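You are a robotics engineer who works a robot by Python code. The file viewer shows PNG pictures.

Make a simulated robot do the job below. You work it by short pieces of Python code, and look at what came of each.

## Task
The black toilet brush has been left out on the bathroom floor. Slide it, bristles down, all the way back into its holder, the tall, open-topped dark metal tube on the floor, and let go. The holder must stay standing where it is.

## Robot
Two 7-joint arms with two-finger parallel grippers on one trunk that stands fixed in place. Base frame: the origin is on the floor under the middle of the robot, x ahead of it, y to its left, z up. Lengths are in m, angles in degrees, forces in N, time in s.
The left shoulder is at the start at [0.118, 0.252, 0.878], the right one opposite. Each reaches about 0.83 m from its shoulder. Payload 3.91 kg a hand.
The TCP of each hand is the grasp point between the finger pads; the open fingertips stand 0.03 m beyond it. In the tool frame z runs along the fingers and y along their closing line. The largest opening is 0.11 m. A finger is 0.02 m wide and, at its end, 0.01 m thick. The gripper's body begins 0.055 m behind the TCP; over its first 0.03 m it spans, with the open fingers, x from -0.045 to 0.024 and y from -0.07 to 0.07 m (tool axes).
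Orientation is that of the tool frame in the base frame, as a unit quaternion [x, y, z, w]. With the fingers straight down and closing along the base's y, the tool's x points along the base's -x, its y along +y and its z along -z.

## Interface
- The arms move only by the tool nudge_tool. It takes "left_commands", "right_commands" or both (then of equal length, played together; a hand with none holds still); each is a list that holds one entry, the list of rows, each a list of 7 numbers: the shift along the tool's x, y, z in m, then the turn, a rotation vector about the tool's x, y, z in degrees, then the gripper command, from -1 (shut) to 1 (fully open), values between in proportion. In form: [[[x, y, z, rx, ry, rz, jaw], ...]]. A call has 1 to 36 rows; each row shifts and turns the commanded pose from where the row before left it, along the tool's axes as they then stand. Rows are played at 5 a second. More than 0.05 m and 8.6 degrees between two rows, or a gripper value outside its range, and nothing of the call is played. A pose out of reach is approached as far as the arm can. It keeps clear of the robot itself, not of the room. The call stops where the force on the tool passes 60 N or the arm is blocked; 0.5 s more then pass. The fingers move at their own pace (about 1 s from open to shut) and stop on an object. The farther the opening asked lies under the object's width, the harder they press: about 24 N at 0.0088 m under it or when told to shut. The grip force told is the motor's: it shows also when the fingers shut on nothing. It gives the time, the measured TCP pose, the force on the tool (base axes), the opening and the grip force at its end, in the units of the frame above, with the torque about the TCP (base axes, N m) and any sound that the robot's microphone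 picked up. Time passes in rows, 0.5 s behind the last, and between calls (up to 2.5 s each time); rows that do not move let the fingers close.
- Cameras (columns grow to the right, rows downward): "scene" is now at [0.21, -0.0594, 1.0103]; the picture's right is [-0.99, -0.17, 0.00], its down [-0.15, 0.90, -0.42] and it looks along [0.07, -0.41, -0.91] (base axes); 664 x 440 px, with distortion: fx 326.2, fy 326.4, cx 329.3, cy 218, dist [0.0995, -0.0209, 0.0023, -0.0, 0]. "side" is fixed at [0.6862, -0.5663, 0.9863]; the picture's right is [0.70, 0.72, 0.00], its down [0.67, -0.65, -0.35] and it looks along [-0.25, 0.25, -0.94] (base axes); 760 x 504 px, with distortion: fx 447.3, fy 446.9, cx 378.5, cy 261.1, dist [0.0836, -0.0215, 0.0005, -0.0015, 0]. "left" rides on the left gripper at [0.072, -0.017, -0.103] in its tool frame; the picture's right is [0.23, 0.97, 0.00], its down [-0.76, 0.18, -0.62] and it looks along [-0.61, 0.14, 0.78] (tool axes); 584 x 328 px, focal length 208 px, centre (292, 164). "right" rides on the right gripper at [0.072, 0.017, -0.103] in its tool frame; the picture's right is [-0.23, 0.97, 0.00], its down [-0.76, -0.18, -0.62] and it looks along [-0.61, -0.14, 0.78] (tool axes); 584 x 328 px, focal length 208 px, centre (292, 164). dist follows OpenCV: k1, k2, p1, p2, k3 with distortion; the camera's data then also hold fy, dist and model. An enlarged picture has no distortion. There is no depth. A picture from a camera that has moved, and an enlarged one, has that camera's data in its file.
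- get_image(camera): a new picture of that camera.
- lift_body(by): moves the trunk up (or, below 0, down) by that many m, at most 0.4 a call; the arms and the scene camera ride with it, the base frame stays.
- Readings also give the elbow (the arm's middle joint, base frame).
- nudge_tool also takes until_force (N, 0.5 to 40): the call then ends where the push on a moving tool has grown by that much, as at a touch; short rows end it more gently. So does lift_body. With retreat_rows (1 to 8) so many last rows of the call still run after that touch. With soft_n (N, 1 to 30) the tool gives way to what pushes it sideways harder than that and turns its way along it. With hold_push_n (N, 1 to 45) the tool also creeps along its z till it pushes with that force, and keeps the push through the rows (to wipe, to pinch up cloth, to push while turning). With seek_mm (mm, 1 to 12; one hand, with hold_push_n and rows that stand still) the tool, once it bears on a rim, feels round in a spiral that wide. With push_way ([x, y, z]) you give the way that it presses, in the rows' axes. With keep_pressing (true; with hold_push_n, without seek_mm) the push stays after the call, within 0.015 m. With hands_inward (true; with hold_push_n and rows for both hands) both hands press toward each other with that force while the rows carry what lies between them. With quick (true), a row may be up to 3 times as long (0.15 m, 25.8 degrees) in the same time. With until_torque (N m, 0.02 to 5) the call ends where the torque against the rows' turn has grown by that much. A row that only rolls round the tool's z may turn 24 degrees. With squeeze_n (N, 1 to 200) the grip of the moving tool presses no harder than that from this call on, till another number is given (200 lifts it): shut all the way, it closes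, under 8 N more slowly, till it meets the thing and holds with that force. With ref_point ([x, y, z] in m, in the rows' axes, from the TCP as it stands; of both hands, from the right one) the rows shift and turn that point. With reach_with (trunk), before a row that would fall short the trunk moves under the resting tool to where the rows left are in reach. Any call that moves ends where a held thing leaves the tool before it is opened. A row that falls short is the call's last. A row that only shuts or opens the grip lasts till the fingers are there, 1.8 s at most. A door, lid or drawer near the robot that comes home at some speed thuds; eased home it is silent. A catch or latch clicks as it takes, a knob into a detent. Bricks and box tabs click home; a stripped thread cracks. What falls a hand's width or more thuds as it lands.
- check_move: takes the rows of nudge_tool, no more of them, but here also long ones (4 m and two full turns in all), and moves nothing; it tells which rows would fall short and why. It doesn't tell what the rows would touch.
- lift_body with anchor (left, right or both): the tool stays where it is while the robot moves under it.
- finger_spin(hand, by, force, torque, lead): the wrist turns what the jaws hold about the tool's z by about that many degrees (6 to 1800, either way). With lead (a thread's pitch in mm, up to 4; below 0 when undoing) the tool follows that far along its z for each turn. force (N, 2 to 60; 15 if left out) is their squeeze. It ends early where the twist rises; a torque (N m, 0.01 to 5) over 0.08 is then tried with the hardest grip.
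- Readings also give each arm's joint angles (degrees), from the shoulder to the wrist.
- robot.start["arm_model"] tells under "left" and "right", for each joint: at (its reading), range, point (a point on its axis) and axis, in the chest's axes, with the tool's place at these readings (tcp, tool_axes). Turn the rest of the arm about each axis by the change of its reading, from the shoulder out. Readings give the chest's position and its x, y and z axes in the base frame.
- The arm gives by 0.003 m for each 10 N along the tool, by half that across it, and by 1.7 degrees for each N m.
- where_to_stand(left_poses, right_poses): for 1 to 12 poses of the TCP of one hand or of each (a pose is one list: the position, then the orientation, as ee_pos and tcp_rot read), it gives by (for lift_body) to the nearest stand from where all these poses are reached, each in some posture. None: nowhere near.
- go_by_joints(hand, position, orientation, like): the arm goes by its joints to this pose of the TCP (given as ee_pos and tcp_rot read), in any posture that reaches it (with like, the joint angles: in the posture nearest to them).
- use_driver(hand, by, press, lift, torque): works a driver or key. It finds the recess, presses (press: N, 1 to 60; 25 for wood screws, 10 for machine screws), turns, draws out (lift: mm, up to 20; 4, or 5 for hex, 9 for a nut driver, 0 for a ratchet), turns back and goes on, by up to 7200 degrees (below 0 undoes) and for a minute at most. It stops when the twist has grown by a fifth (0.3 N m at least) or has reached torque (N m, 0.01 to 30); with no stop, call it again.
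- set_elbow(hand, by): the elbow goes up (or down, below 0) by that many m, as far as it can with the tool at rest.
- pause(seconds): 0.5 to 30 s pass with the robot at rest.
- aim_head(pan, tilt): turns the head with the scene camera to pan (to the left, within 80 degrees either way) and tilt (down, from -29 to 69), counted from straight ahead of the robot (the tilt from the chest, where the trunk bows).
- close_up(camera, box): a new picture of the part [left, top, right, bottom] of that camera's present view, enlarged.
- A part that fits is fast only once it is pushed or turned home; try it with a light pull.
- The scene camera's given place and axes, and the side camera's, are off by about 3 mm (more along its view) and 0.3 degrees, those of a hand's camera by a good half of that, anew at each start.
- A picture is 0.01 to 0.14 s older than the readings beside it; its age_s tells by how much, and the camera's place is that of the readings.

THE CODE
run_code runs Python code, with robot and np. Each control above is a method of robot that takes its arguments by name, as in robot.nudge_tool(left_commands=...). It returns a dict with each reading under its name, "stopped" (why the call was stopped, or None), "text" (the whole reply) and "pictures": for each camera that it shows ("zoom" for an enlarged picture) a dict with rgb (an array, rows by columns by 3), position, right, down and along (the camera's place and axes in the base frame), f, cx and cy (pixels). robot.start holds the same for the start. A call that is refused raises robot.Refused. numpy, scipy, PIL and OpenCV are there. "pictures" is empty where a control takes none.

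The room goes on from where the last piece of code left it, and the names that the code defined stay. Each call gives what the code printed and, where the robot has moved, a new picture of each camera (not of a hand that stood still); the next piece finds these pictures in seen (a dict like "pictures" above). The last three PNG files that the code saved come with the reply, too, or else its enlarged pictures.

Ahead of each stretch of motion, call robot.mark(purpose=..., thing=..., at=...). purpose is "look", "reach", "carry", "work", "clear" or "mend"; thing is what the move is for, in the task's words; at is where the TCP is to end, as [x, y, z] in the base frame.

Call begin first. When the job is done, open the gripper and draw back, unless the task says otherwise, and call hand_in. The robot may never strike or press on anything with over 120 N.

Request:
begin()

```text
The code runs in /workdir/runs/start0.
time: 0.0
left_ee_pos: [0.2953, -0.0434, 0.3247]
left_tcp_rot: [0.001, 1.0, 0.0, 0.0]
left_contact_force: [1.1, 0.3, 0.6]
left_ft_torque: [-0.02, -0.03, 0.03]
left_grip_width: 0.1102
left_finger_force: 0.1
left_joint angles: [38.5, -4.1, -53.1, 88.6, -5.6, -89.5, 53.0]
left_elbow: [0.112, 0.2038, 0.5443]
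right_ee_pos: [0.224, -0.2892, 0.2651]
right_tcp_rot: [-0.001, 1.0, 0.0, -0.001]
right_contact_force: [-0.3, -0.2, -0.1]
right_ft_torque: [0.01, 0.02, -0.01]
right_grip_width: 0.1102
right_finger_force: 0.1
right_joint angles: [6.5, 0.6, 5.9, 105.4, 4.2, -69.7, -5.9]
right_elbow: [-0.053, -0.2595, 0.5916]
trunk travel left (down, up): [-0.143, 0.372]
chest position: [0.1037, -0.0001, 0.8903]
chest axes: [[0.7384, 0.0, -0.6744], [0.0, 1.0, 0.0], [0.6744, 0.0, 0.7384]]
head pan, tilt: [-80.2, 65.3]
at 0 s; pictures: scene, right, left, side
```

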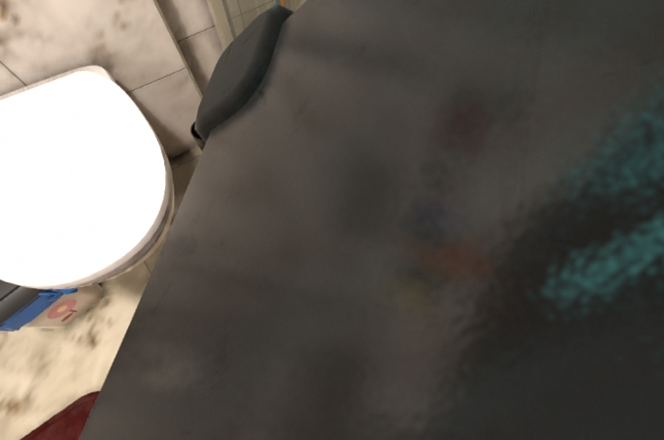

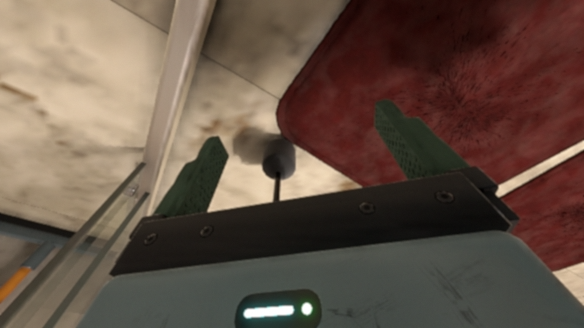

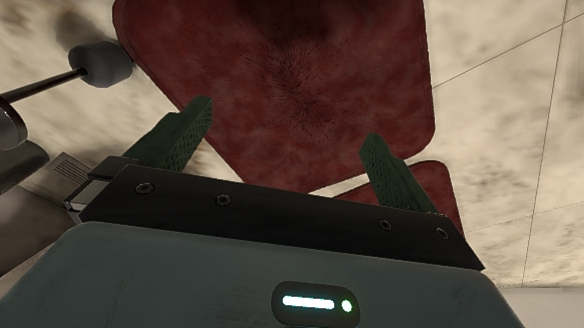

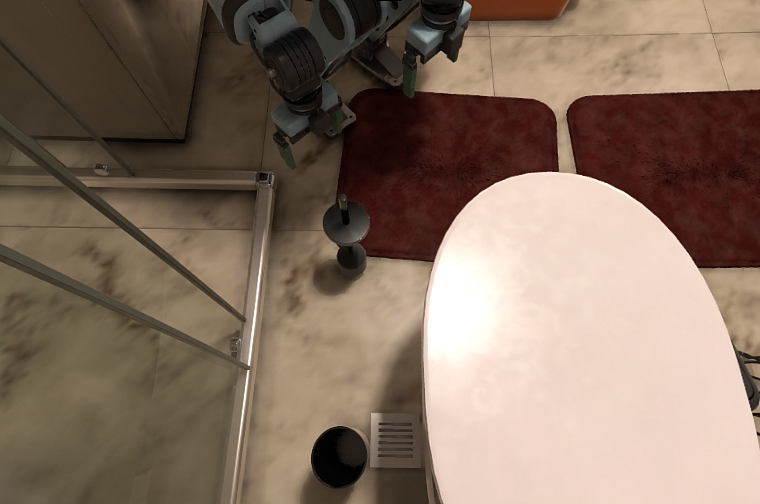

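```python
import numpy as np, cv2
from PIL import Image
print(robot.start.keys())
for k,v in robot.start['pictures'].items():
    print(k,{a:(b if a!='rgb' else b.shape) for a,b in v.items()})
print(robot.start['arm_model'])
z1=robot.close_up(camera='side',box=[290,180,410,300])
z2=robot.close_up(camera='side',box=[280,400,410,504])
for z in (z1,z2):
    print({a:(b if a!='rgb' else b.shape) for a,b in z['pictures']['zoom'].items()})
```

```text
dict_keys(['stopped', 'text', 'time', 'left_ee_pos', 'left_tcp_rot', 'left_contact_force', 'left_ft_torque', 'left_grip_width', 'left_finger_force', 'left_joint angles', 'left_elbow', 'right_ee_pos', 'right_tcp_rot', 'right_contact_force', 'right_ft_torque', 'right_grip_width', 'right_finger_force', 'right_joint angles', 'right_elbow', 'trunk travel left (down, up)', 'chest position', 'chest axes', 'head pan, tilt', 'pictures', 'arm_model'])
scene {'position': array([ 0.21  , -0.0594,  1.0103]), 'right': array([-0.9854, -0.17  ,  0.    ]), 'down': array([-0.1545,  0.8955, -0.4173]), 'along': array([ 0.0709, -0.4112, -0.9088]), 'f': 326.2, 'cx': 329.3, 'cy': 218.0, 'fy': 326.4, 'dist': array([ 0.0995, -0.0209,  0.0023, -0.    ,  0.    ]), 'model': 'radial', 'age_s': 0.118, 'rgb': (440, 664, 3)}
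right {'position': array([ 0.1506, -0.2732,  0.3694]), 'right': array([2.272e-01, 9.739e-01, 1.000e-04]), 'down': array([ 0.7612, -0.1777,  0.6237]), 'along': array([ 0.6074, -0.1417, -0.7816]), 'f': 208.5, 'cx': 292.0, 'cy': 164.0, 'age_s': 0.093, 'rgb': (328, 584, 3)}
left {'position': array([ 0.2233, -0.0607,  0.4282]), 'right': array([-0.227 ,  0.9738,  0.0014]), 'down': array([0.7616, 0.1767, 0.6235]), 'along': array([ 0.607 ,  0.1426, -0.7818]), 'f': 208.5, 'cx': 292.0, 'cy': 164.0, 'age_s': 0.101, 'rgb': (328, 584, 3)}
side {'position': array([ 0.6862, -0.5663,  0.9863]), 'right': array([0.6987, 0.7155, 0.    ]), 'down': array([ 0.6696, -0.6539, -0.3523]), 'along': array([-0.2521,  0.2462, -0.9359]), 'f': 447.3, 'cx': 378.5, 'cy': 261.1, 'fy': 446.9, 'dist': array([ 0.0836, -0.0215,  0.0005, -0.0015,  0.    ]), 'model': 'radial', 'age_s': 0.092, 'rgb': (504, 760, 3)}
{'left': {'at': [38.5, -4.13, -53.09, 88.59, -5.61, -89.55, 53.04], 'range': [[-66.0, 170.0], [-23.0, 147.0], [-147.0, 147.0], [2.0, 144.0], [-164.0, 164.0], [-115.0, 115.0], [-172.0, 172.0]], 'point': [[0.02, 0.182, 0.0], [0.02, 0.252, 0.0], [0.082, 0.2448, -0.0779], [0.2396, 0.2041, -0.2472], [0.3021, 0.124, -0.2317], [0.396, -0.043, -0.1482], [0.4331, -0.0429, -0.1888]], 'axis': [[0.0, -1.0, 0.0], [0.7827, 0.0, 0.6225], [-0.6208, 0.0721, 0.7806], [-0.6527, -0.599, -0.4638], [-0.4493, 0.799, -0.3996], [-0.59, -0.6013, -0.5389], [-0.6744, 0.0, 0.7384]], 'slides': [False, False, False, False, False, False, False], 'tcp': [0.5241, -0.0429, -0.2885], 'tool_axes': [[-0.7384, 0.0, -0.6744], [0.0, 1.0, 0.0], [0.6744, 0.0, -0.7384]]}, 'right': {'at': [6.5, 0.64, 5.9, 105.36, 4.21, -69.68, -5.88], 'range': [[-66.0, 170.0], [-23.0, 147.0], [-147.0, 147.0], [2.0, 144.0], [-164.0, 164.0], [-115.0, 115.0], [-172.0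, 172.0]], 'point': [[0.02, -0.182, 0.0], [0.02, -0.252, 0.0], [0.0313, -0.2531, -0.0992], [0.0873, -0.2588, -0.3272], [0.1892, -0.2694, -0.3184], [0.382, -0.2895, -0.2405], [0.419, -0.2895, -0.2811]], 'axis': [[0.0, -1.0, 0.0], [-0.9936, 0.0, -0.1132], [0.1132, -0.0111, -0.9935], [-0.1033, -0.9946, -0.0006], [0.9229, -0.0961, 0.3729], [-0.0758, -0.9948, -0.0687], [0.6745, -0.0005, -0.7383]], 'slides': [False, False, False, False, False, False, False], 'tcp': [0.5101, -0.2895, -0.3808], 'tool_axes': [[-0.7383, -0.0001, -0.6745], [0.0003, 1.0, -0.0004], [0.6745, -0.0005, -0.7383]]}}
{'position': array([ 0.6862, -0.5663,  0.9863]), 'right': array([0.6987, 0.7155, 0.    ]), 'down': array([ 0.6696, -0.6539, -0.3523]), 'along': array([-0.2521,  0.2462, -0.9359]), 'f': 1881.8, 'cx': 499.0, 'cy': 340.7, 'age_s': 0.092, 'rgb': (505, 760, 3)}
{'position': array([ 0.6862, -0.5663,  0.9863]), 'right': array([0.6987, 0.7155, 0.    ]), 'down': array([ 0.6696, -0.6539, -0.3523]), 'along': array([-0.2521,  0.2462, -0.9359]), 'f': 2248.2, 'cx': 545.5, 'cy': -690.2, 'age_s': 0.092, 'rgb': (505, 760, 3)}
at 0 s; pictures: 002_zoom.png, 003_zoom.png
```

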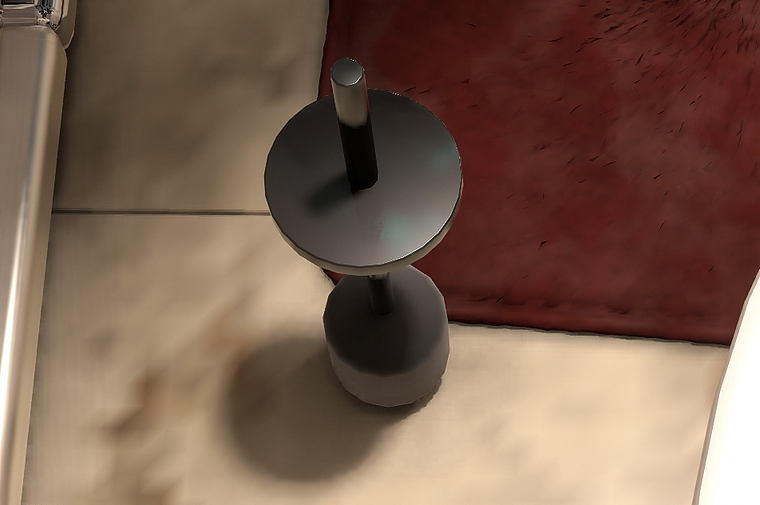

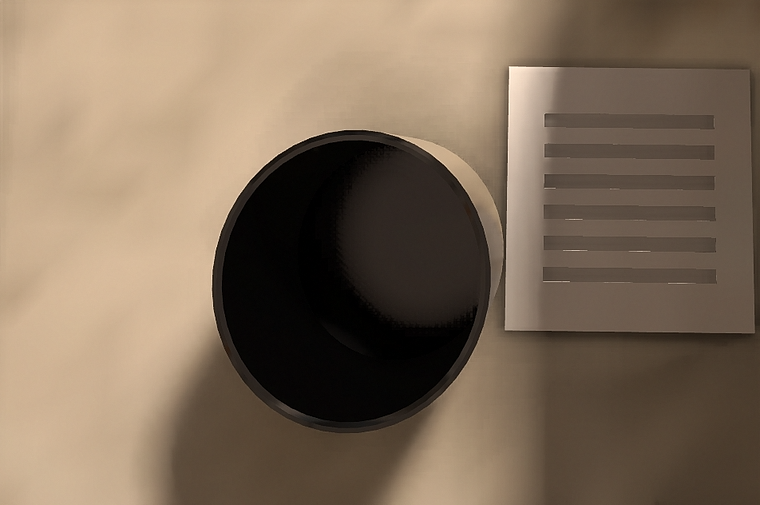

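```python
robot.mark(purpose='look',thing='toilet brush and holder',at=[0.224,-0.289,0.265])
r=robot.aim_head(pan=-45,tilt=52)
print(r['text'])
```

```text
time: 1.4
left_ee_pos: [0.2953, -0.0435, 0.3247]
left_tcp_rot: [0.001, 1.0, 0.0, 0.0]
left_contact_force: [-0.6, -0.2, 0.4]
left_ft_torque: [-0.01, -0.02, -0.01]
left_grip_width: 0.1102
left_finger_force: 0.2
left_joint angles: [38.5, -4.1, -53.1, 88.6, -5.6, -89.5, 53.0]
left_elbow: [0.112, 0.2038, 0.5443]
right_ee_pos: [0.224, -0.2892, 0.2651]
right_tcp_rot: [-0.001, 1.0, 0.0, -0.001]
right_contact_force: [0.3, -0.3, 0.7]
right_ft_torque: [-0.01, 0.0, -0.01]
right_grip_width: 0.1102
right_finger_force: 0.1
right_joint angles: [6.5, 0.6, 5.9, 105.4, 4.2, -69.7, -5.9]
right_elbow: [-0.053, -0.2595, 0.5916]
trunk travel left (down, up): [-0.143, 0.372]
chest position: [0.1037, -0.0001, 0.8903]
chest axes: [[0.7384, 0.0, -0.6744], [0.0, 1.0, 0.0], [0.6744, 0.0, 0.7384]]
head pan, tilt: [-44.9, 52.0]
at 1 s; pictures: scene, side
```

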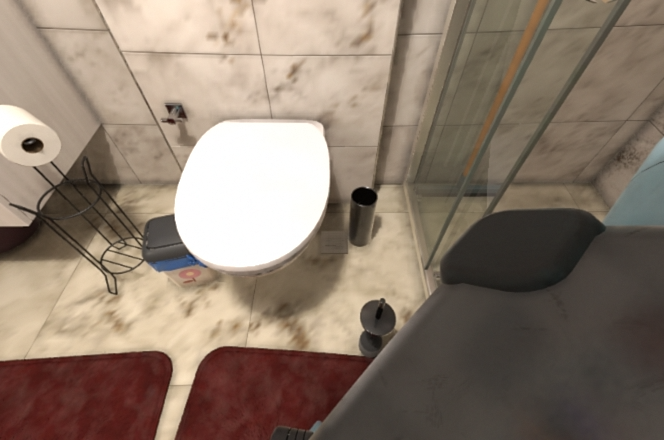

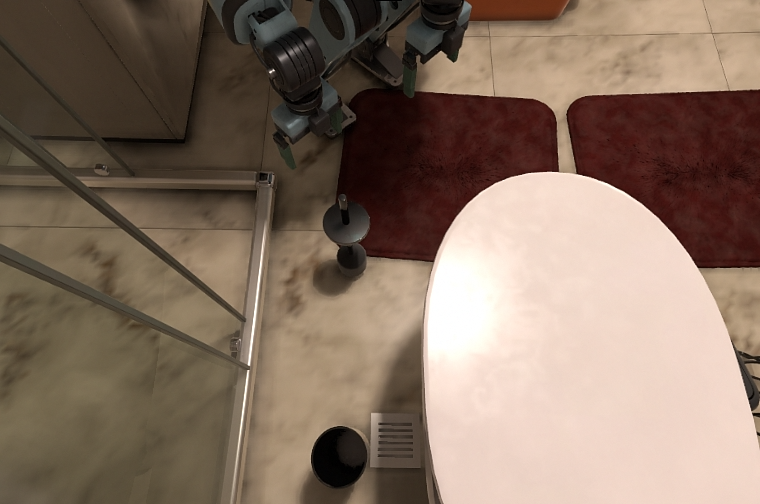

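```python
Z={}
Z['side_b']=z1['pictures']['zoom']; Z['side_h']=z2['pictures']['zoom']
Z['sc_b']=robot.close_up(camera='scene',box=[325,290,430,362])['pictures']['zoom']
Z['sc_h']=robot.close_up(camera='scene',box=[310,180,415,252])['pictures']['zoom']
Z['l_b']=robot.close_up(camera='left',box=[0,20,200,170])['pictures']['zoom']
for k in Z: print(k,{a:(b if a!='rgb' else b.shape) for a,b in Z[k].items()})
S0=dict(seen)
```

```text
side_b {'position': array([ 0.6862, -0.5663,  0.9863]), 'right': array([0.6987, 0.7155, 0.    ]), 'down': array([ 0.6696, -0.6539, -0.3523]), 'along': array([-0.2521,  0.2462, -0.9359]), 'f': 1881.8, 'cx': 499.0, 'cy': 340.7, 'age_s': 0.092, 'rgb': (505, 760, 3)}
side_h {'position': array([ 0.6862, -0.5663,  0.9863]), 'right': array([0.6987, 0.7155, 0.    ]), 'down': array([ 0.6696, -0.6539, -0.3523]), 'along': array([-0.2521,  0.2462, -0.9359]), 'f': 2248.2, 'cx': 545.5, 'cy': -690.2, 'age_s': 0.092, 'rgb': (505, 760, 3)}
sc_b {'position': array([ 0.253 , -0.053 ,  1.0261]), 'right': array([-0.7061, -0.7082,  0.    ]), 'down': array([-0.5583,  0.5567, -0.6151]), 'along': array([ 0.4356, -0.4343, -0.7884]), 'f': 2049.3, 'cx': 33.4, 'cy': -445.0, 'age_s': 0.097, 'rgb': (441, 664, 3)}
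sc_h {'position': array([ 0.253 , -0.053 ,  1.0261]), 'right': array([-0.7061, -0.7082,  0.    ]), 'down': array([-0.5583,  0.5567, -0.6151]), 'along': array([ 0.4356, -0.4343, -0.7884]), 'f': 2000.6, 'cx': 130.1, 'cy': 232.5, 'age_s': 0.097, 'rgb': (441, 664, 3)}
l_b {'position': array([ 0.2233, -0.0607,  0.4282]), 'right': array([-0.227 ,  0.9738,  0.0014]), 'down': array([0.7616, 0.1767, 0.6235]), 'along': array([ 0.607 ,  0.1426, -0.7818]), 'f': 456.0, 'cx': 638.5, 'cy': 314.9, 'age_s': 0.113, 'rgb': (328, 584, 3)}
at 1 s; pictures: 006_zoom.png, 007_zoom.png, 008_zoom.png
```

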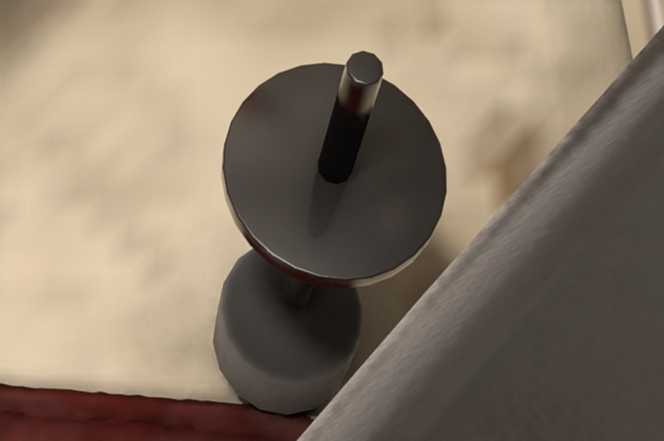

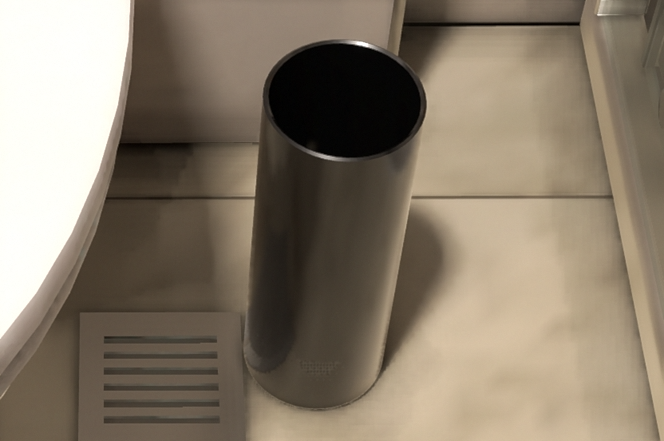

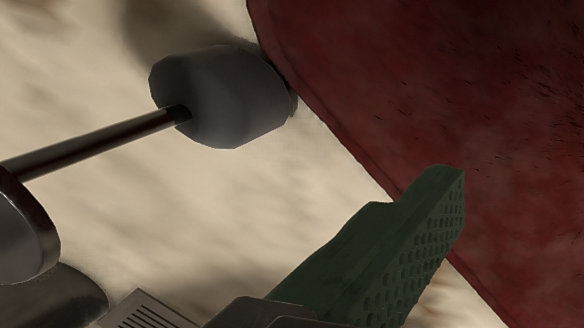

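```python
from scipy.spatial.transform import Rotation as R
from scipy.optimize import least_squares
def ray(p,u,v):
    x=(u-p['cx'])/p['f']; y=(v-p['cy'])/p.get('fy',p['f'])
    if 'dist' in p:
        K=np.array([[p['f'],0,p['cx']],[0,p['fy'],p['cy']],[0,0,1]])
        x,y=cv2.undistortPoints(np.array([[[u,v]]],float),K,np.array(p['dist']))[0,0]
    d=p['along']+x*p['right']+y*p['down']
    return np.array(p['position']),d/np.linalg.norm(d)
def proj(p,P):
    P=np.atleast_2d(P)-p['position']
    c=np.stack([P@p['right'],P@p['down'],P@p['along']],1)
    if 'dist' in p:
        K=np.array([[p['f'],0,p['cx']],[0,p['fy'],p['cy']],[0,0,1]])
        return cv2.projectPoints(c,np.zeros(3),np.zeros(3),K,np.array(p['dist']))[0][:,0]
    return np.stack([p['cx']+p['f']*c[:,0]/c[:,2],p['cy']+p['f']*c[:,1]/c[:,2]],1)
def tri(*obs):
    A=np.zeros((3,3));b=np.zeros(3);rs=[]
    for p,u,v in obs:
        o,d=ray(p,u,v);M=np.eye(3)-np.outer(d,d);A+=M;b+=M@o;rs.append((o,M))
    X=np.linalg.solve(A,b)
    return X.round(4),[round(float(np.linalg.norm(M@(X-o))),4) for o,M in rs]
def onz(p,u,v,z):
    o,d=ray(p,u,v);return o+d*(z-o[2])/d[2]
print('handle top',tri((Z['side_b'],347,72),(Z['sc_b'],365,68)))
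print('handle base',tri((Z['side_b'],362,177),(Z['sc_b'],335,168)))
print('lid ctr',tri((Z['side_b'],363,178),(Z['sc_b'],334,171)))
print('head top',tri((Z['side_b'],382,307),(Z['sc_b'],297,298),(Z['l_b'],182,113)))
print('holder rim',tri((Z['side_h'],351,281),(Z['sc_h'],344,100)))
for nm,k in (('a','side_b'),('b','sc_b'),('c','sc_h')):
    im=Z[k]['rgb'].astype(float)/255
    im=(im**0.55*255).astype(np.uint8)
    Image.fromarray(im).resize((im.shape[1]*2,im.shape[0]*2),Image.LANCZOS).save(f'{nm}.png')
```

```text
handle top (array([ 0.3868, -0.3566,  0.3288]), [0.0008, 0.0008])
handle base (array([ 0.3865, -0.3569,  0.2334]), [0.001, 0.001])
lid ctr (array([ 0.3864, -0.3564,  0.2314]), [0.0009, 0.0009])
head top (array([ 0.3862, -0.3576,  0.0806]), [0.0008, 0.002, 0.0015])
holder rim (array([ 0.6716, -0.6328,  0.2353]), [0.0019, 0.0019])
at 1 s; pictures: a.png, b.png, c.png
```

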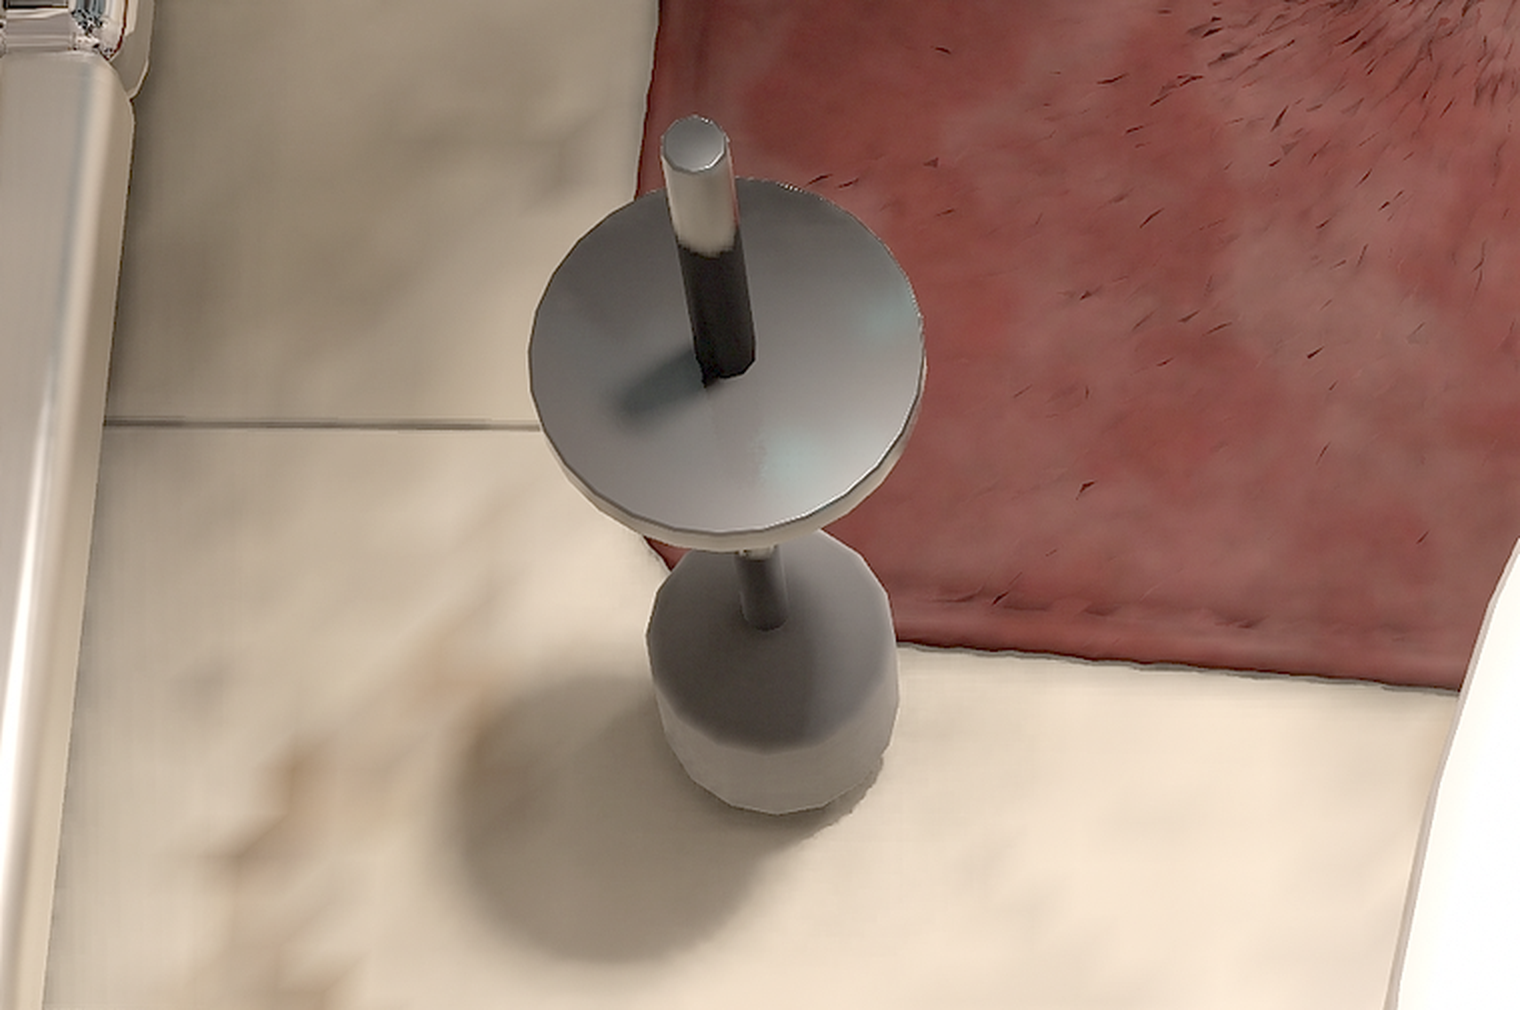

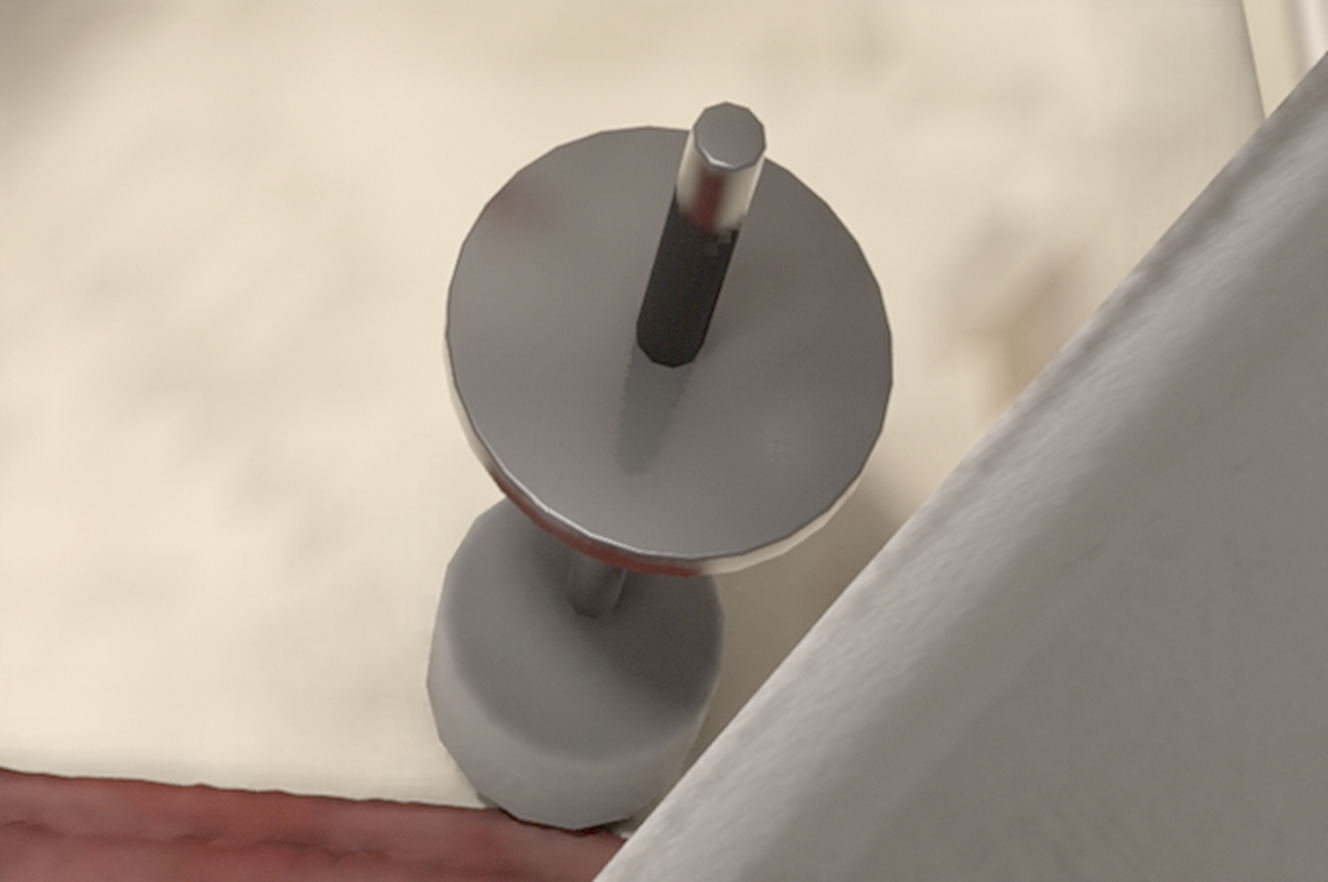

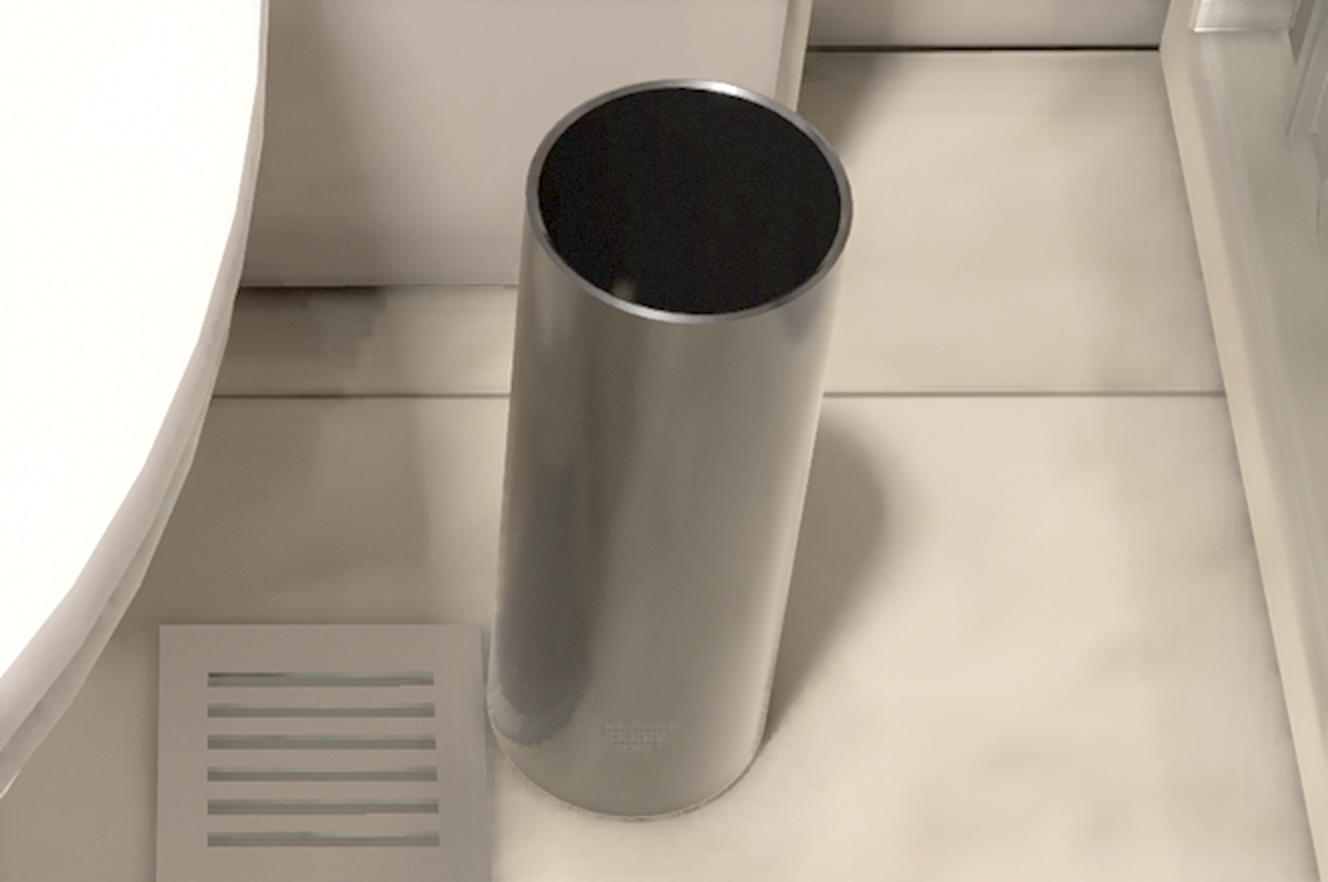

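```python
def fitc(p,pts,z):
    P=np.array([onz(p,u,v,z)[:2] for u,v in pts])
    s=least_squares(lambda x:np.linalg.norm(P-x[:2],axis=1)-x[2],[*P.mean(0),0.04])
    return s.x.round(4),np.abs(s.fun).max().round(4)
for z in (0.23,0.235,0.24):
    print(z,'side outer',fitc(Z['side_h'],[(212,285),(355,130),(490,275),(345,433)],z),'inner',fitc(Z['side_h'],[(222,285),(355,140),(480,275),(345,422)],z))
    print(z,'scene outer',fitc(Z['sc_h'],[(263.5,95),(340,39.5),(426.5,103),(348,161.5)],z),'inner',fitc(Z['sc_h'],[(269,95),(340,43.5),(420.5,103),(348,157)],z))
print('base',fitc(Z['sc_h'],[(244,355),(260,386),(316,409),(360,397),(383,368)],0.0))
print('lid',fitc(Z['side_b'],[(264,178),(365,89),(462,170),(362,265)],0.232),fitc(Z['sc_b'],[(223.5,165),(325,63),(446,180),(345,278)],0.232))
print('handle',fitc(Z['side_b'],[(331,72),(347,58),(363,72),(347,86)],0.329),fitc(Z['sc_b'],[(346.5,68),(364,51),(383,68),(365,85)],0.329))
for z in (0.02,0.04,0.06):
    a=onz(Z['side_b'],325,340,z);b=onz(Z['side_b'],449,335,z);print('head',z,np.linalg.norm(a-b))
# room
sc=S0['scene'];sd=S0['side']
print('shower corner',onz(sd,275,175,0.03),onz(sd,240,500,0.03))
print('toilet front',tri((sd,555,173),(sc,240,267)))
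for u,v in [(555,173),(480,192),(440,250),(426,310),(424,380),(440,490)]: print(onz(sd,u,v,0.43).round(3))
for u,v in [(240,267),(295,250),(322,215),(329,170),(322,122)]: print('sc',onz(sc,u,v,0.43).round(3))
print('wall',onz(Z['sc_h'],130,143,0),onz(Z['sc_h'],250,143,0),onz(Z['sc_h'],500,24,0))
print('shower edge',onz(Z['sc_h'],580,24,0),onz(Z['sc_h'],660,435,0))
```

```text
0.23 side outer (array([ 0.6694, -0.634 ,  0.043 ]), np.float64(0.0001)) inner (array([ 0.6694, -0.634 ,  0.04  ]), np.float64(0.0001))
0.23 scene outer (array([ 0.676 , -0.6362,  0.0434]), np.float64(0.0001)) inner (array([ 0.6761, -0.6361,  0.0403]), np.float64(0.0001))
0.235 side outer (array([ 0.6696, -0.6335,  0.0427]), np.float64(0.0001)) inner (array([ 0.6695, -0.6335,  0.0397]), np.float64(0.0001))
0.235 scene outer (array([ 0.6733, -0.6325,  0.0431]), np.float64(0.0001)) inner (array([ 0.6734, -0.6325,  0.0401]), np.float64(0.0001))
0.24 side outer (array([ 0.6697, -0.6331,  0.0424]), np.float64(0.0)) inner (array([ 0.6697, -0.6331,  0.0395]), np.float64(0.0001))
0.24 scene outer (array([ 0.6706, -0.6289,  0.0428]), np.float64(0.0001)) inner (array([ 0.6708, -0.6288,  0.0398]), np.float64(0.0001))
base (array([ 0.6738, -0.6341,  0.044 ]), np.float64(0.0001))
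lid (array([ 0.385 , -0.3563,  0.0435]), np.float64(0.0004)) (array([ 0.3879, -0.357 ,  0.0441]), np.float64(0.0001))
handle (array([ 0.3862, -0.3571,  0.0063]), np.float64(0.0)) (array([ 0.3874, -0.3559,  0.0066]), np.float64(0.0))
head 0.02 0.06808430226732017
head 0.04 0.06667512701600439
head 0.06 0.06526595176468869
shower corner [ 0.09111757 -0.33832527  0.03      ] [ 0.5885967  -0.82992946  0.03      ]
toilet front (array([ 0.6159, -0.1583,  0.4418]), [0.0016, 0.0016])
[ 0.616 -0.148  0.43 ]
[ 0.562 -0.246  0.43 ]
[ 0.583 -0.35   0.43 ]
[ 0.626 -0.423  0.43 ]
[ 0.684 -0.487  0.43 ]
[ 0.775 -0.559  0.43 ]
sc [ 0.622 -0.161  0.43 ]
sc [ 0.573 -0.268  0.43 ]
sc [ 0.601 -0.376  0.43 ]
sc [ 0.696 -0.493  0.43 ]
sc [ 0.855 -0.622  0.43 ]
wall [ 0.87416513 -0.67222013  0.        ] [ 0.81704893 -0.72950619  0.        ] [ 0.76758535 -0.93596611  0.        ]
shower edge [ 0.72758442 -0.976086    0.        ] [ 0.48467519 -0.7351675   0.        ]
at 1 s; pictures: none, as the robot has not moved
```

```python
B=np.array([0.3866,-0.3567]); H=np.array([0.671,-0.633])
def ori(tilt,yaw):
    t=np.radians(tilt);a=np.radians(yaw)
    u=np.array([np.cos(a),np.sin(a),0]);zz=np.array([0,0,1.])
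    z=np.sin(t)*u-np.cos(t)*zz; y=np.cross(zz,u); x=np.cross(y,z)
    return R.from_matrix(np.stack([x,y,z],1))
for tilt in (0,15,25,35,45,55,65):
  for yaw in (-35,):
    q=list(ori(tilt,yaw).as_quat())
    poses=[[*B,0.295]+q,[*B,0.45]+q,[*H,0.56]+q,[*H,0.30]+q]
    try:
        r=robot.where_to_stand(right_poses=[[float(a) for a in p] for p in poses]);print(tilt,yaw,r['text'])
    except robot.Refused as e: print(tilt,e)
```

```text
0 -35 by: None
15 -35 by: None
25 -35 by: None
35 -35 by: None
45 -35 by: None
55 -35 by: None
65 -35 by: None
at 1 s; pictures: scene, side
```

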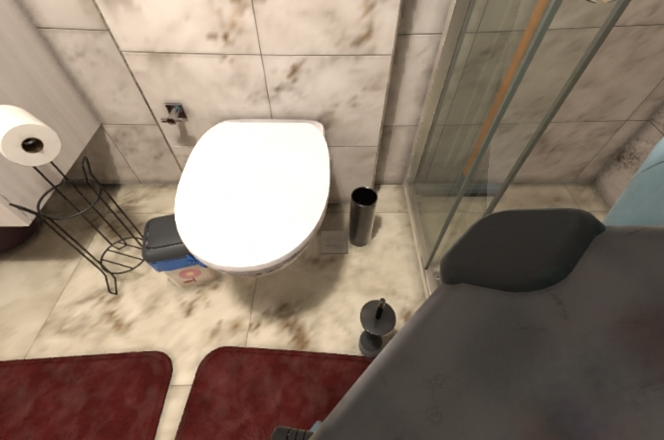

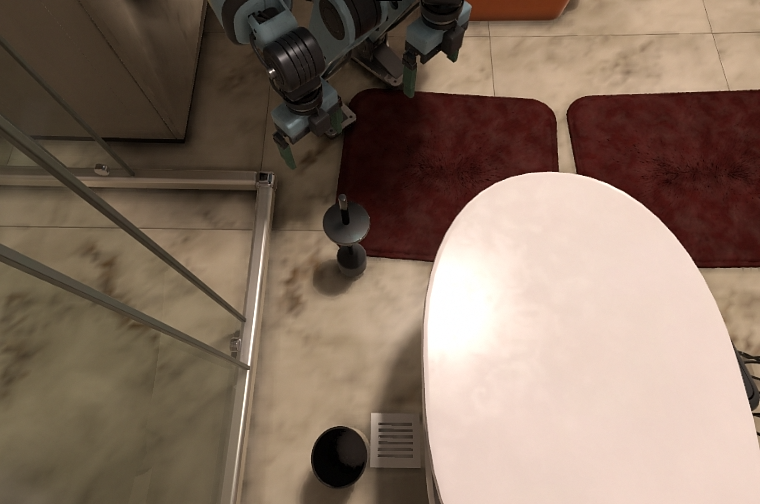

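```python
def wts(poses):
    r=robot.where_to_stand(right_poses=[[float(a) for a in p] for p in poses]);return r.get('by')
print(ori(0,0).as_quat())
for tilt in (0,15,30,45,60,75,90):
    q=list(ori(tilt,-35).as_quat())
    poses=[[*B,0.295]+q,[*B,0.45]+q,[*H,0.56]+q,[*H,0.43]+q,[*H,0.30]+q]
    print(tilt,[wts([p]) for p in poses])
```

```text
[0. 1. 0. 0.]
0 [0.0, 0.0, None, None, None]
15 [0.0, 0.0, -0.1, None, None]
30 [0.0, 0.0, -0.1, -0.1, None]
45 [0.0, 0.0, -0.1, -0.1, None]
60 [0.0, 0.0, -0.1, -0.1, None]
75 [-0.1, 0.0, -0.1, -0.1, None]
90 [-0.1, 0.0, -0.1, -0.1, None]
at 1 s; pictures: scene, side
```

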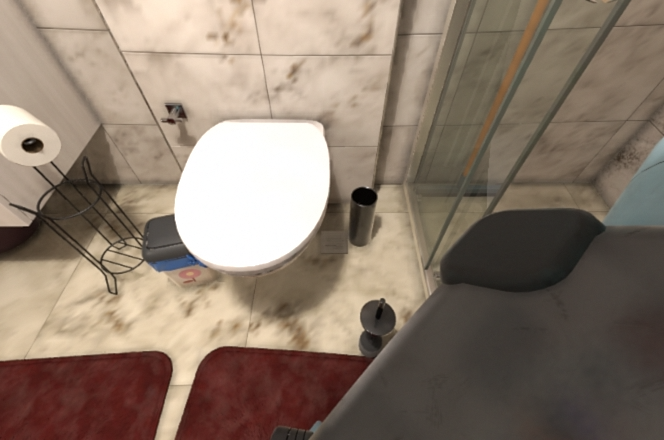

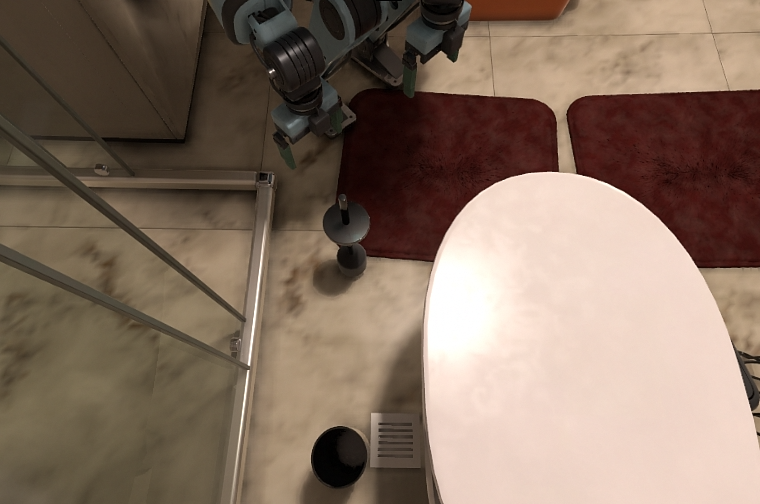

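```python
st=robot.start
def rows_to(p0,R0,p1,R1,jaw):
    return [float(a) for a in (*R0.inv().apply(np.array(p1)-p0),*np.degrees((R0.inv()*R1).as_rotvec()),jaw)]
p0=np.array(st['right_ee_pos']);R0=R.from_quat(st['right_tcp_rot'])
for tilt in (40,50,60,70):
    q=list(ori(tilt,-37).as_quat())
    print(tilt,[(z,wts([[*H,z]+q])) for z in (0.40,0.37,0.34,0.32,0.31)])
for tilt in (40,50,60):
    r=robot.check_move(right_commands=[[rows_to(p0,R0,[*H,0.31],ori(tilt,-37),1)]])
    print(tilt,r['text'])
```

```text
40 [(0.4, -0.1), (0.37, -0.1), (0.34, -0.1), (0.32, -0.1), (0.31, None)]
50 [(0.4, -0.1), (0.37, -0.1), (0.34, -0.1), (0.32, -0.1), (0.31, -0.1)]
60 [(0.4, -0.1), (0.37, -0.1), (0.34, -0.1), (0.32, -0.1), (0.31, -0.1)]
70 [(0.4, -0.1), (0.37, -0.1), (0.34, -0.1), (0.32, -0.1), (0.31, None)]
40 right hand would fall short: row 1 (row 1: the arm is stretched; short by 0.071 m and 7.0 degrees; the last pose is in reach with the trunk moved by -0.1 m; with reach_with the robot looks for a place from which the rows are in reach)
50 right hand would fall short: row 1 (row 1: the arm is stretched; short by 0.064 m and 7.0 degrees; the last pose is in reach with the trunk moved by -0.05 m; with reach_with the robot looks for a place from which the rows are in reach)
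60 right hand would fall short: row 1 (row 1: the arm is stretched; short by 0.068 m and 9.0 degrees; the last pose is in reach with the trunk moved by -0.1 m; with reach_with the robot looks for a place from which the rows are in reach)
at 1 s; pictures: scene, side
```

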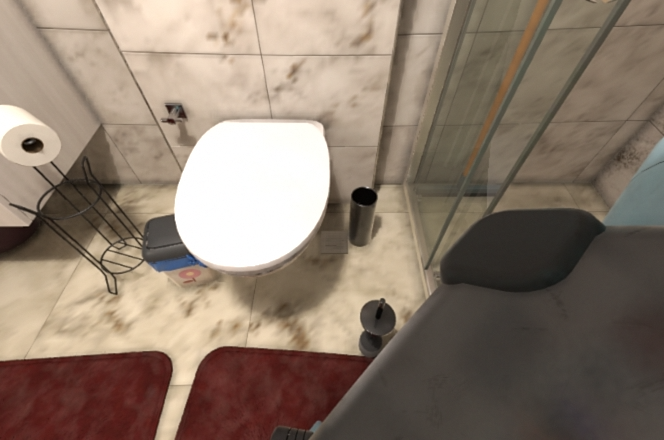

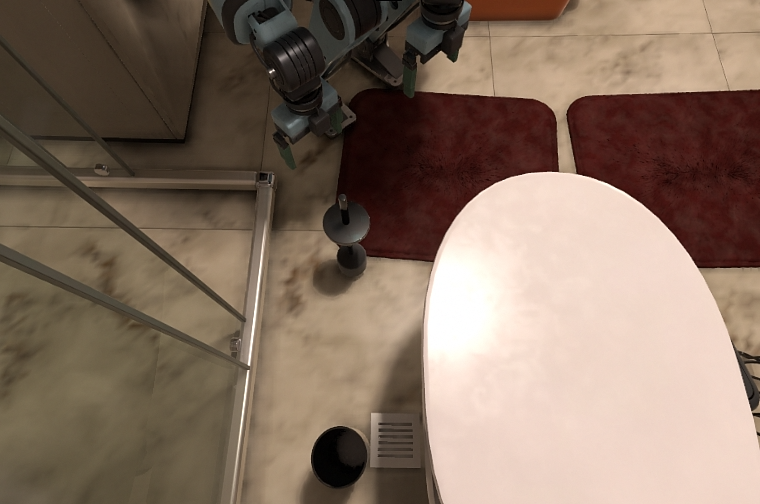

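```python
from scipy.spatial.transform import Slerp
RG=ori(52,-38)
PG=np.array([*B,0.303])
def mkrows(p0,R0,poses,jaws):
    rows=[];p,Rr=np.array(p0),R0
    for (p1,R1),j in zip(poses,jaws):
        rows.append(rows_to(p,Rr,p1,R1,j));p,Rr=np.array(p1),R1
    return rows
def ease(n): 
    t=np.arange(1,n+1)/n; return t*t*(3-2*t)
def bez(P,s):
    P=[np.array(p,float) for p in P]
    while len(P)>1: P=[(1-s)*a+s*b for a,b in zip(P[:-1],P[1:])]
    return P[0]
sl=Slerp([0,1],R.concatenate([R0,RG]))
uu=np.array([np.cos(np.radians(-38)),np.sin(np.radians(-38)),0])
n=15
ss=ease(n); so=np.r_[ease(12),1,1,1]
ctrl=[p0,p0+[0.05,0.0,0.015],PG-0.07*uu+[0,0,0.005],PG]
poses=[(bez(ctrl,s),sl(o)) for s,o in zip(ss,so)]
jaws=[1]*11+[0.75,0.5,0.25,0.0]
rows=mkrows(p0,R0,poses,jaws)
hp=np.array([[*B,z] for z in np.linspace(0.232,0.329,12)])
lid=np.array([[B[0]+0.044*np.cos(a),B[1]+0.044*np.sin(a),0.232] for a in np.linspace(0,6.28,30)])
def boxd(P,lo,hi): return np.linalg.norm(np.maximum(0,np.maximum(np.array(lo)-P,P-np.array(hi))),axis=1).min()
for (p,Rr),j,row in zip(poses,jaws,rows):
    w=(j+1)/2*0.055
    bx=[([-0.012,w,-0.055],[0.012,w+0.02,0.03]),([-0.012,-w-0.02,-0.055],[0.012,-w,0.03]),([-0.045,-0.07,-0.15],[0.03,0.07,-0.055]),([0.03,-0.02,-0.14],[0.1,0.05,-0.08])]
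    a=Rr.inv().apply(hp-p);b=Rr.inv().apply(lid-p)
    print(p.round(3),round(np.linalg.norm(row[3:6]),1),'handle',round(min(boxd(a,*x) for x in bx)-0.0065,3),'lid',round(min(boxd(b,*x) for x in bx),3),'wrist',(p+Rr.apply([0,0,-0.19])).round(3))
print(robot.check_move(right_commands=[rows])['text'])
```

```text
[ 0.226 -0.289  0.266] 1.3 handle 0.111 lid 0.105 wrist [ 0.223 -0.288  0.456]
[ 0.231 -0.289  0.267] 3.5 handle 0.11 lid 0.101 wrist [ 0.22  -0.285  0.457]
[ 0.24 -0.29  0.27] 5.2 handle 0.109 lid 0.094 wrist [ 0.215 -0.28   0.458]
[ 0.251 -0.291  0.274] 6.6 handle 0.107 lid 0.085 wrist [ 0.21  -0.273  0.459]
[ 0.264 -0.294  0.279] 7.5 handle 0.105 lid 0.076 wrist [ 0.206 -0.266  0.457]
[ 0.279 -0.298  0.284] 7.9 handle 0.097 lid 0.069 wrist [ 0.205 -0.259  0.454]
[ 0.295 -0.304  0.289] 7.9 handle 0.084 lid 0.063 wrist [ 0.206 -0.252  0.449]
[ 0.312 -0.31   0.294] 7.5 handle 0.072 lid 0.058 wrist [ 0.211 -0.246  0.442]
[ 0.328 -0.318  0.298] 6.6 handle 0.061 lid 0.05 wrist [ 0.219 -0.243  0.435]
[ 0.343 -0.327  0.301] 5.2 handle 0.052 lid 0.045 wrist [ 0.229 -0.243  0.428]
[ 0.357 -0.336  0.303] 3.5 handle 0.048 lid 0.044 wrist [ 0.24  -0.246  0.422]
[ 0.369 -0.344  0.304] 1.3 handle 0.041 lid 0.044 wrist [ 0.251 -0.252  0.421]
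[ 0.379 -0.351  0.304] 0.0 handle 0.035 lid 0.044 wrist [ 0.261 -0.258  0.42 ]
[ 0.384 -0.355  0.303] 0.0 handle 0.028 lid 0.043 wrist [ 0.267 -0.263  0.42 ]
[ 0.387 -0.357  0.303] 0.0 handle 0.021 lid 0.043 wrist [ 0.269 -0.265  0.42 ]
every row is in reach
at 1 s; pictures: scene, side
```

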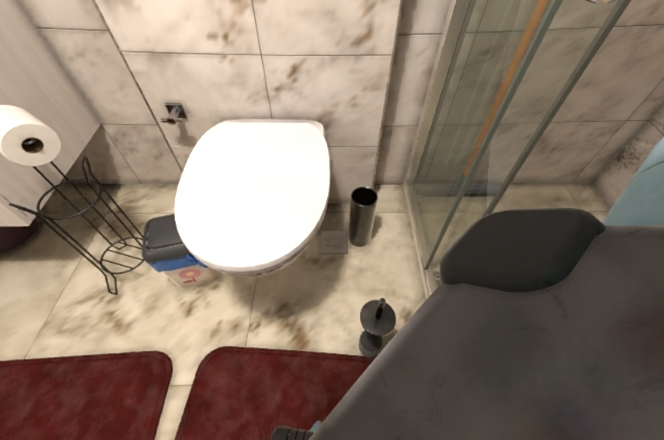

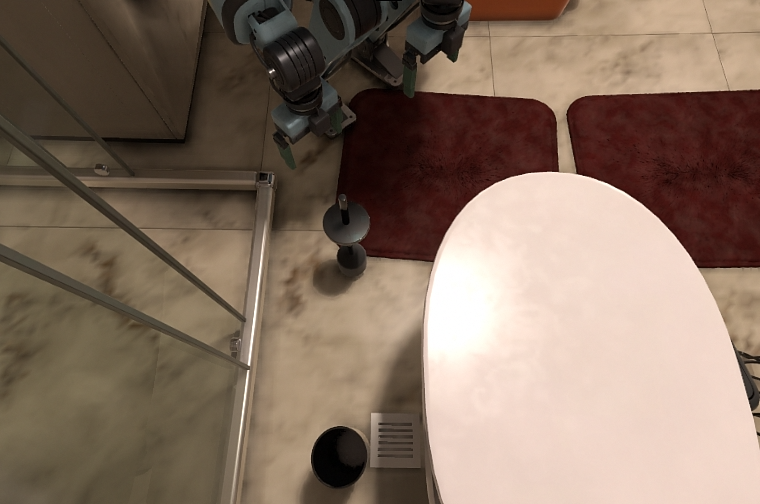

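```python
robot.mark(purpose='reach',thing='black toilet brush',at=[float(a) for a in PG])
r=robot.nudge_tool(right_commands=[rows]);print(r['text'])
cmdP,cmdR=PG.copy(),RG
```

```text
time: 5.6
left_ee_pos: [0.2954, -0.0435, 0.3247]
left_tcp_rot: [0.001, 1.0, 0.0, 0.0]
left_contact_force: [0.4, -0.8, -0.3]
left_ft_torque: [-0.01, 0.02, 0.01]
left_grip_width: 0.1102
left_finger_force: 0.0
left_joint angles: [38.5, -4.1, -53.1, 88.5, -5.6, -89.4, 53.0]
left_elbow: [0.1137, 0.2035, 0.5481]
right_ee_pos: [0.3881, -0.3561, 0.305]
right_tcp_rot: [0.293, 0.849, -0.144, 0.416]
right_contact_force: [0.5, -0.3, 1.1]
right_ft_torque: [0.01, 0.01, 0.02]
right_grip_width: 0.0551
right_finger_force: 0.0
right_joint angles: [16.1, -3.0, 5.2, 93.7, -54.5, -31.5, 70.7]
right_elbow: [0.0013, -0.2357, 0.566]
right joints allow a turn about the tool's z of: [10.0, -340.0]
trunk travel left (down, up): [-0.143, 0.372]
chest position: [0.1036, -0.0001, 0.8908]
chest axes: [[0.7387, 0.0, -0.6741], [0.0, 1.0, 0.0], [0.6741, 0.0, 0.7387]]
head pan, tilt: [-44.9, 52.0]
at 6 s; pictures: scene, right, side
```

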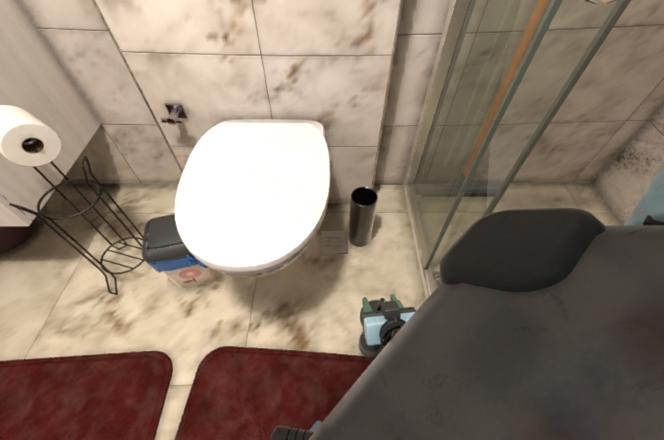

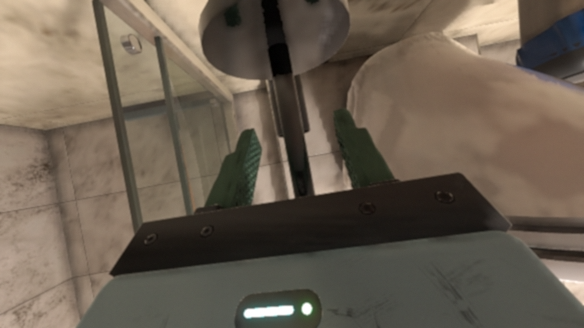

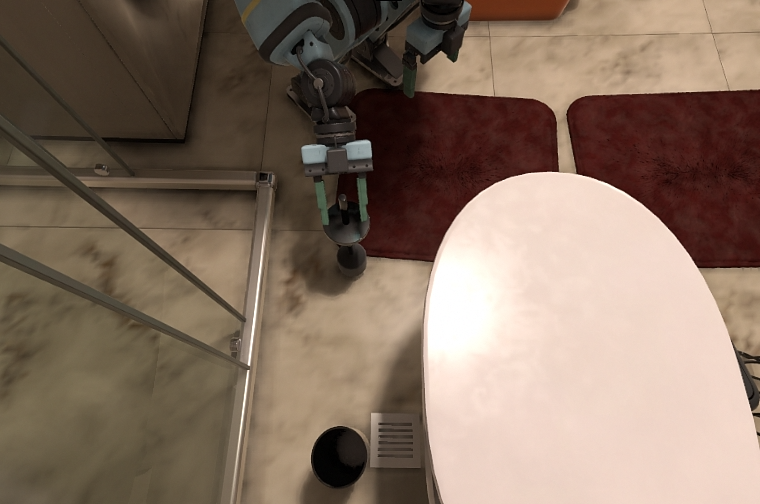

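```python
def show(p,pts,name,g=0.6,sc=2):
    im=((p['rgb']/255.)**g*255).astype(np.uint8)
    im=cv2.resize(im,None,fx=sc,fy=sc,interpolation=cv2.INTER_CUBIC)
    if pts is not None:
        for u,v in proj(p,np.array(pts)): cv2.circle(im,(int(round((u+.5)*sc)),int(round((v+.5)*sc))),2,(255,0,0),-1)
    Image.fromarray(im).save(name)
pm=np.array(r['right_ee_pos']);Rm=R.from_quat(r['right_tcp_rot'])
print(np.degrees((RG.inv()*Rm).as_rotvec()),Rm.inv().apply(PG-pm))
a=robot.close_up(camera='side',box=[290,165,400,265])['pictures']['zoom']
b=robot.close_up(camera='right',box=[180,0,400,210])['pictures']['zoom']
Z['r_g']=b
axis=[[*B,z] for z in np.linspace(0.232,0.329,8)]
fing=[pm+Rm.apply([0,s*0.0275,z]) for s in (-1,1) for z in (0,0.03)]
show(a,axis+fing,'a.png');show(b,axis+fing,'b.png')
```

```text
[ 0.10558589 -0.22313774  0.02875276] [ 0.00207791 -0.00139626  0.00058545]
at 6 s; pictures: a.png, b.png
```

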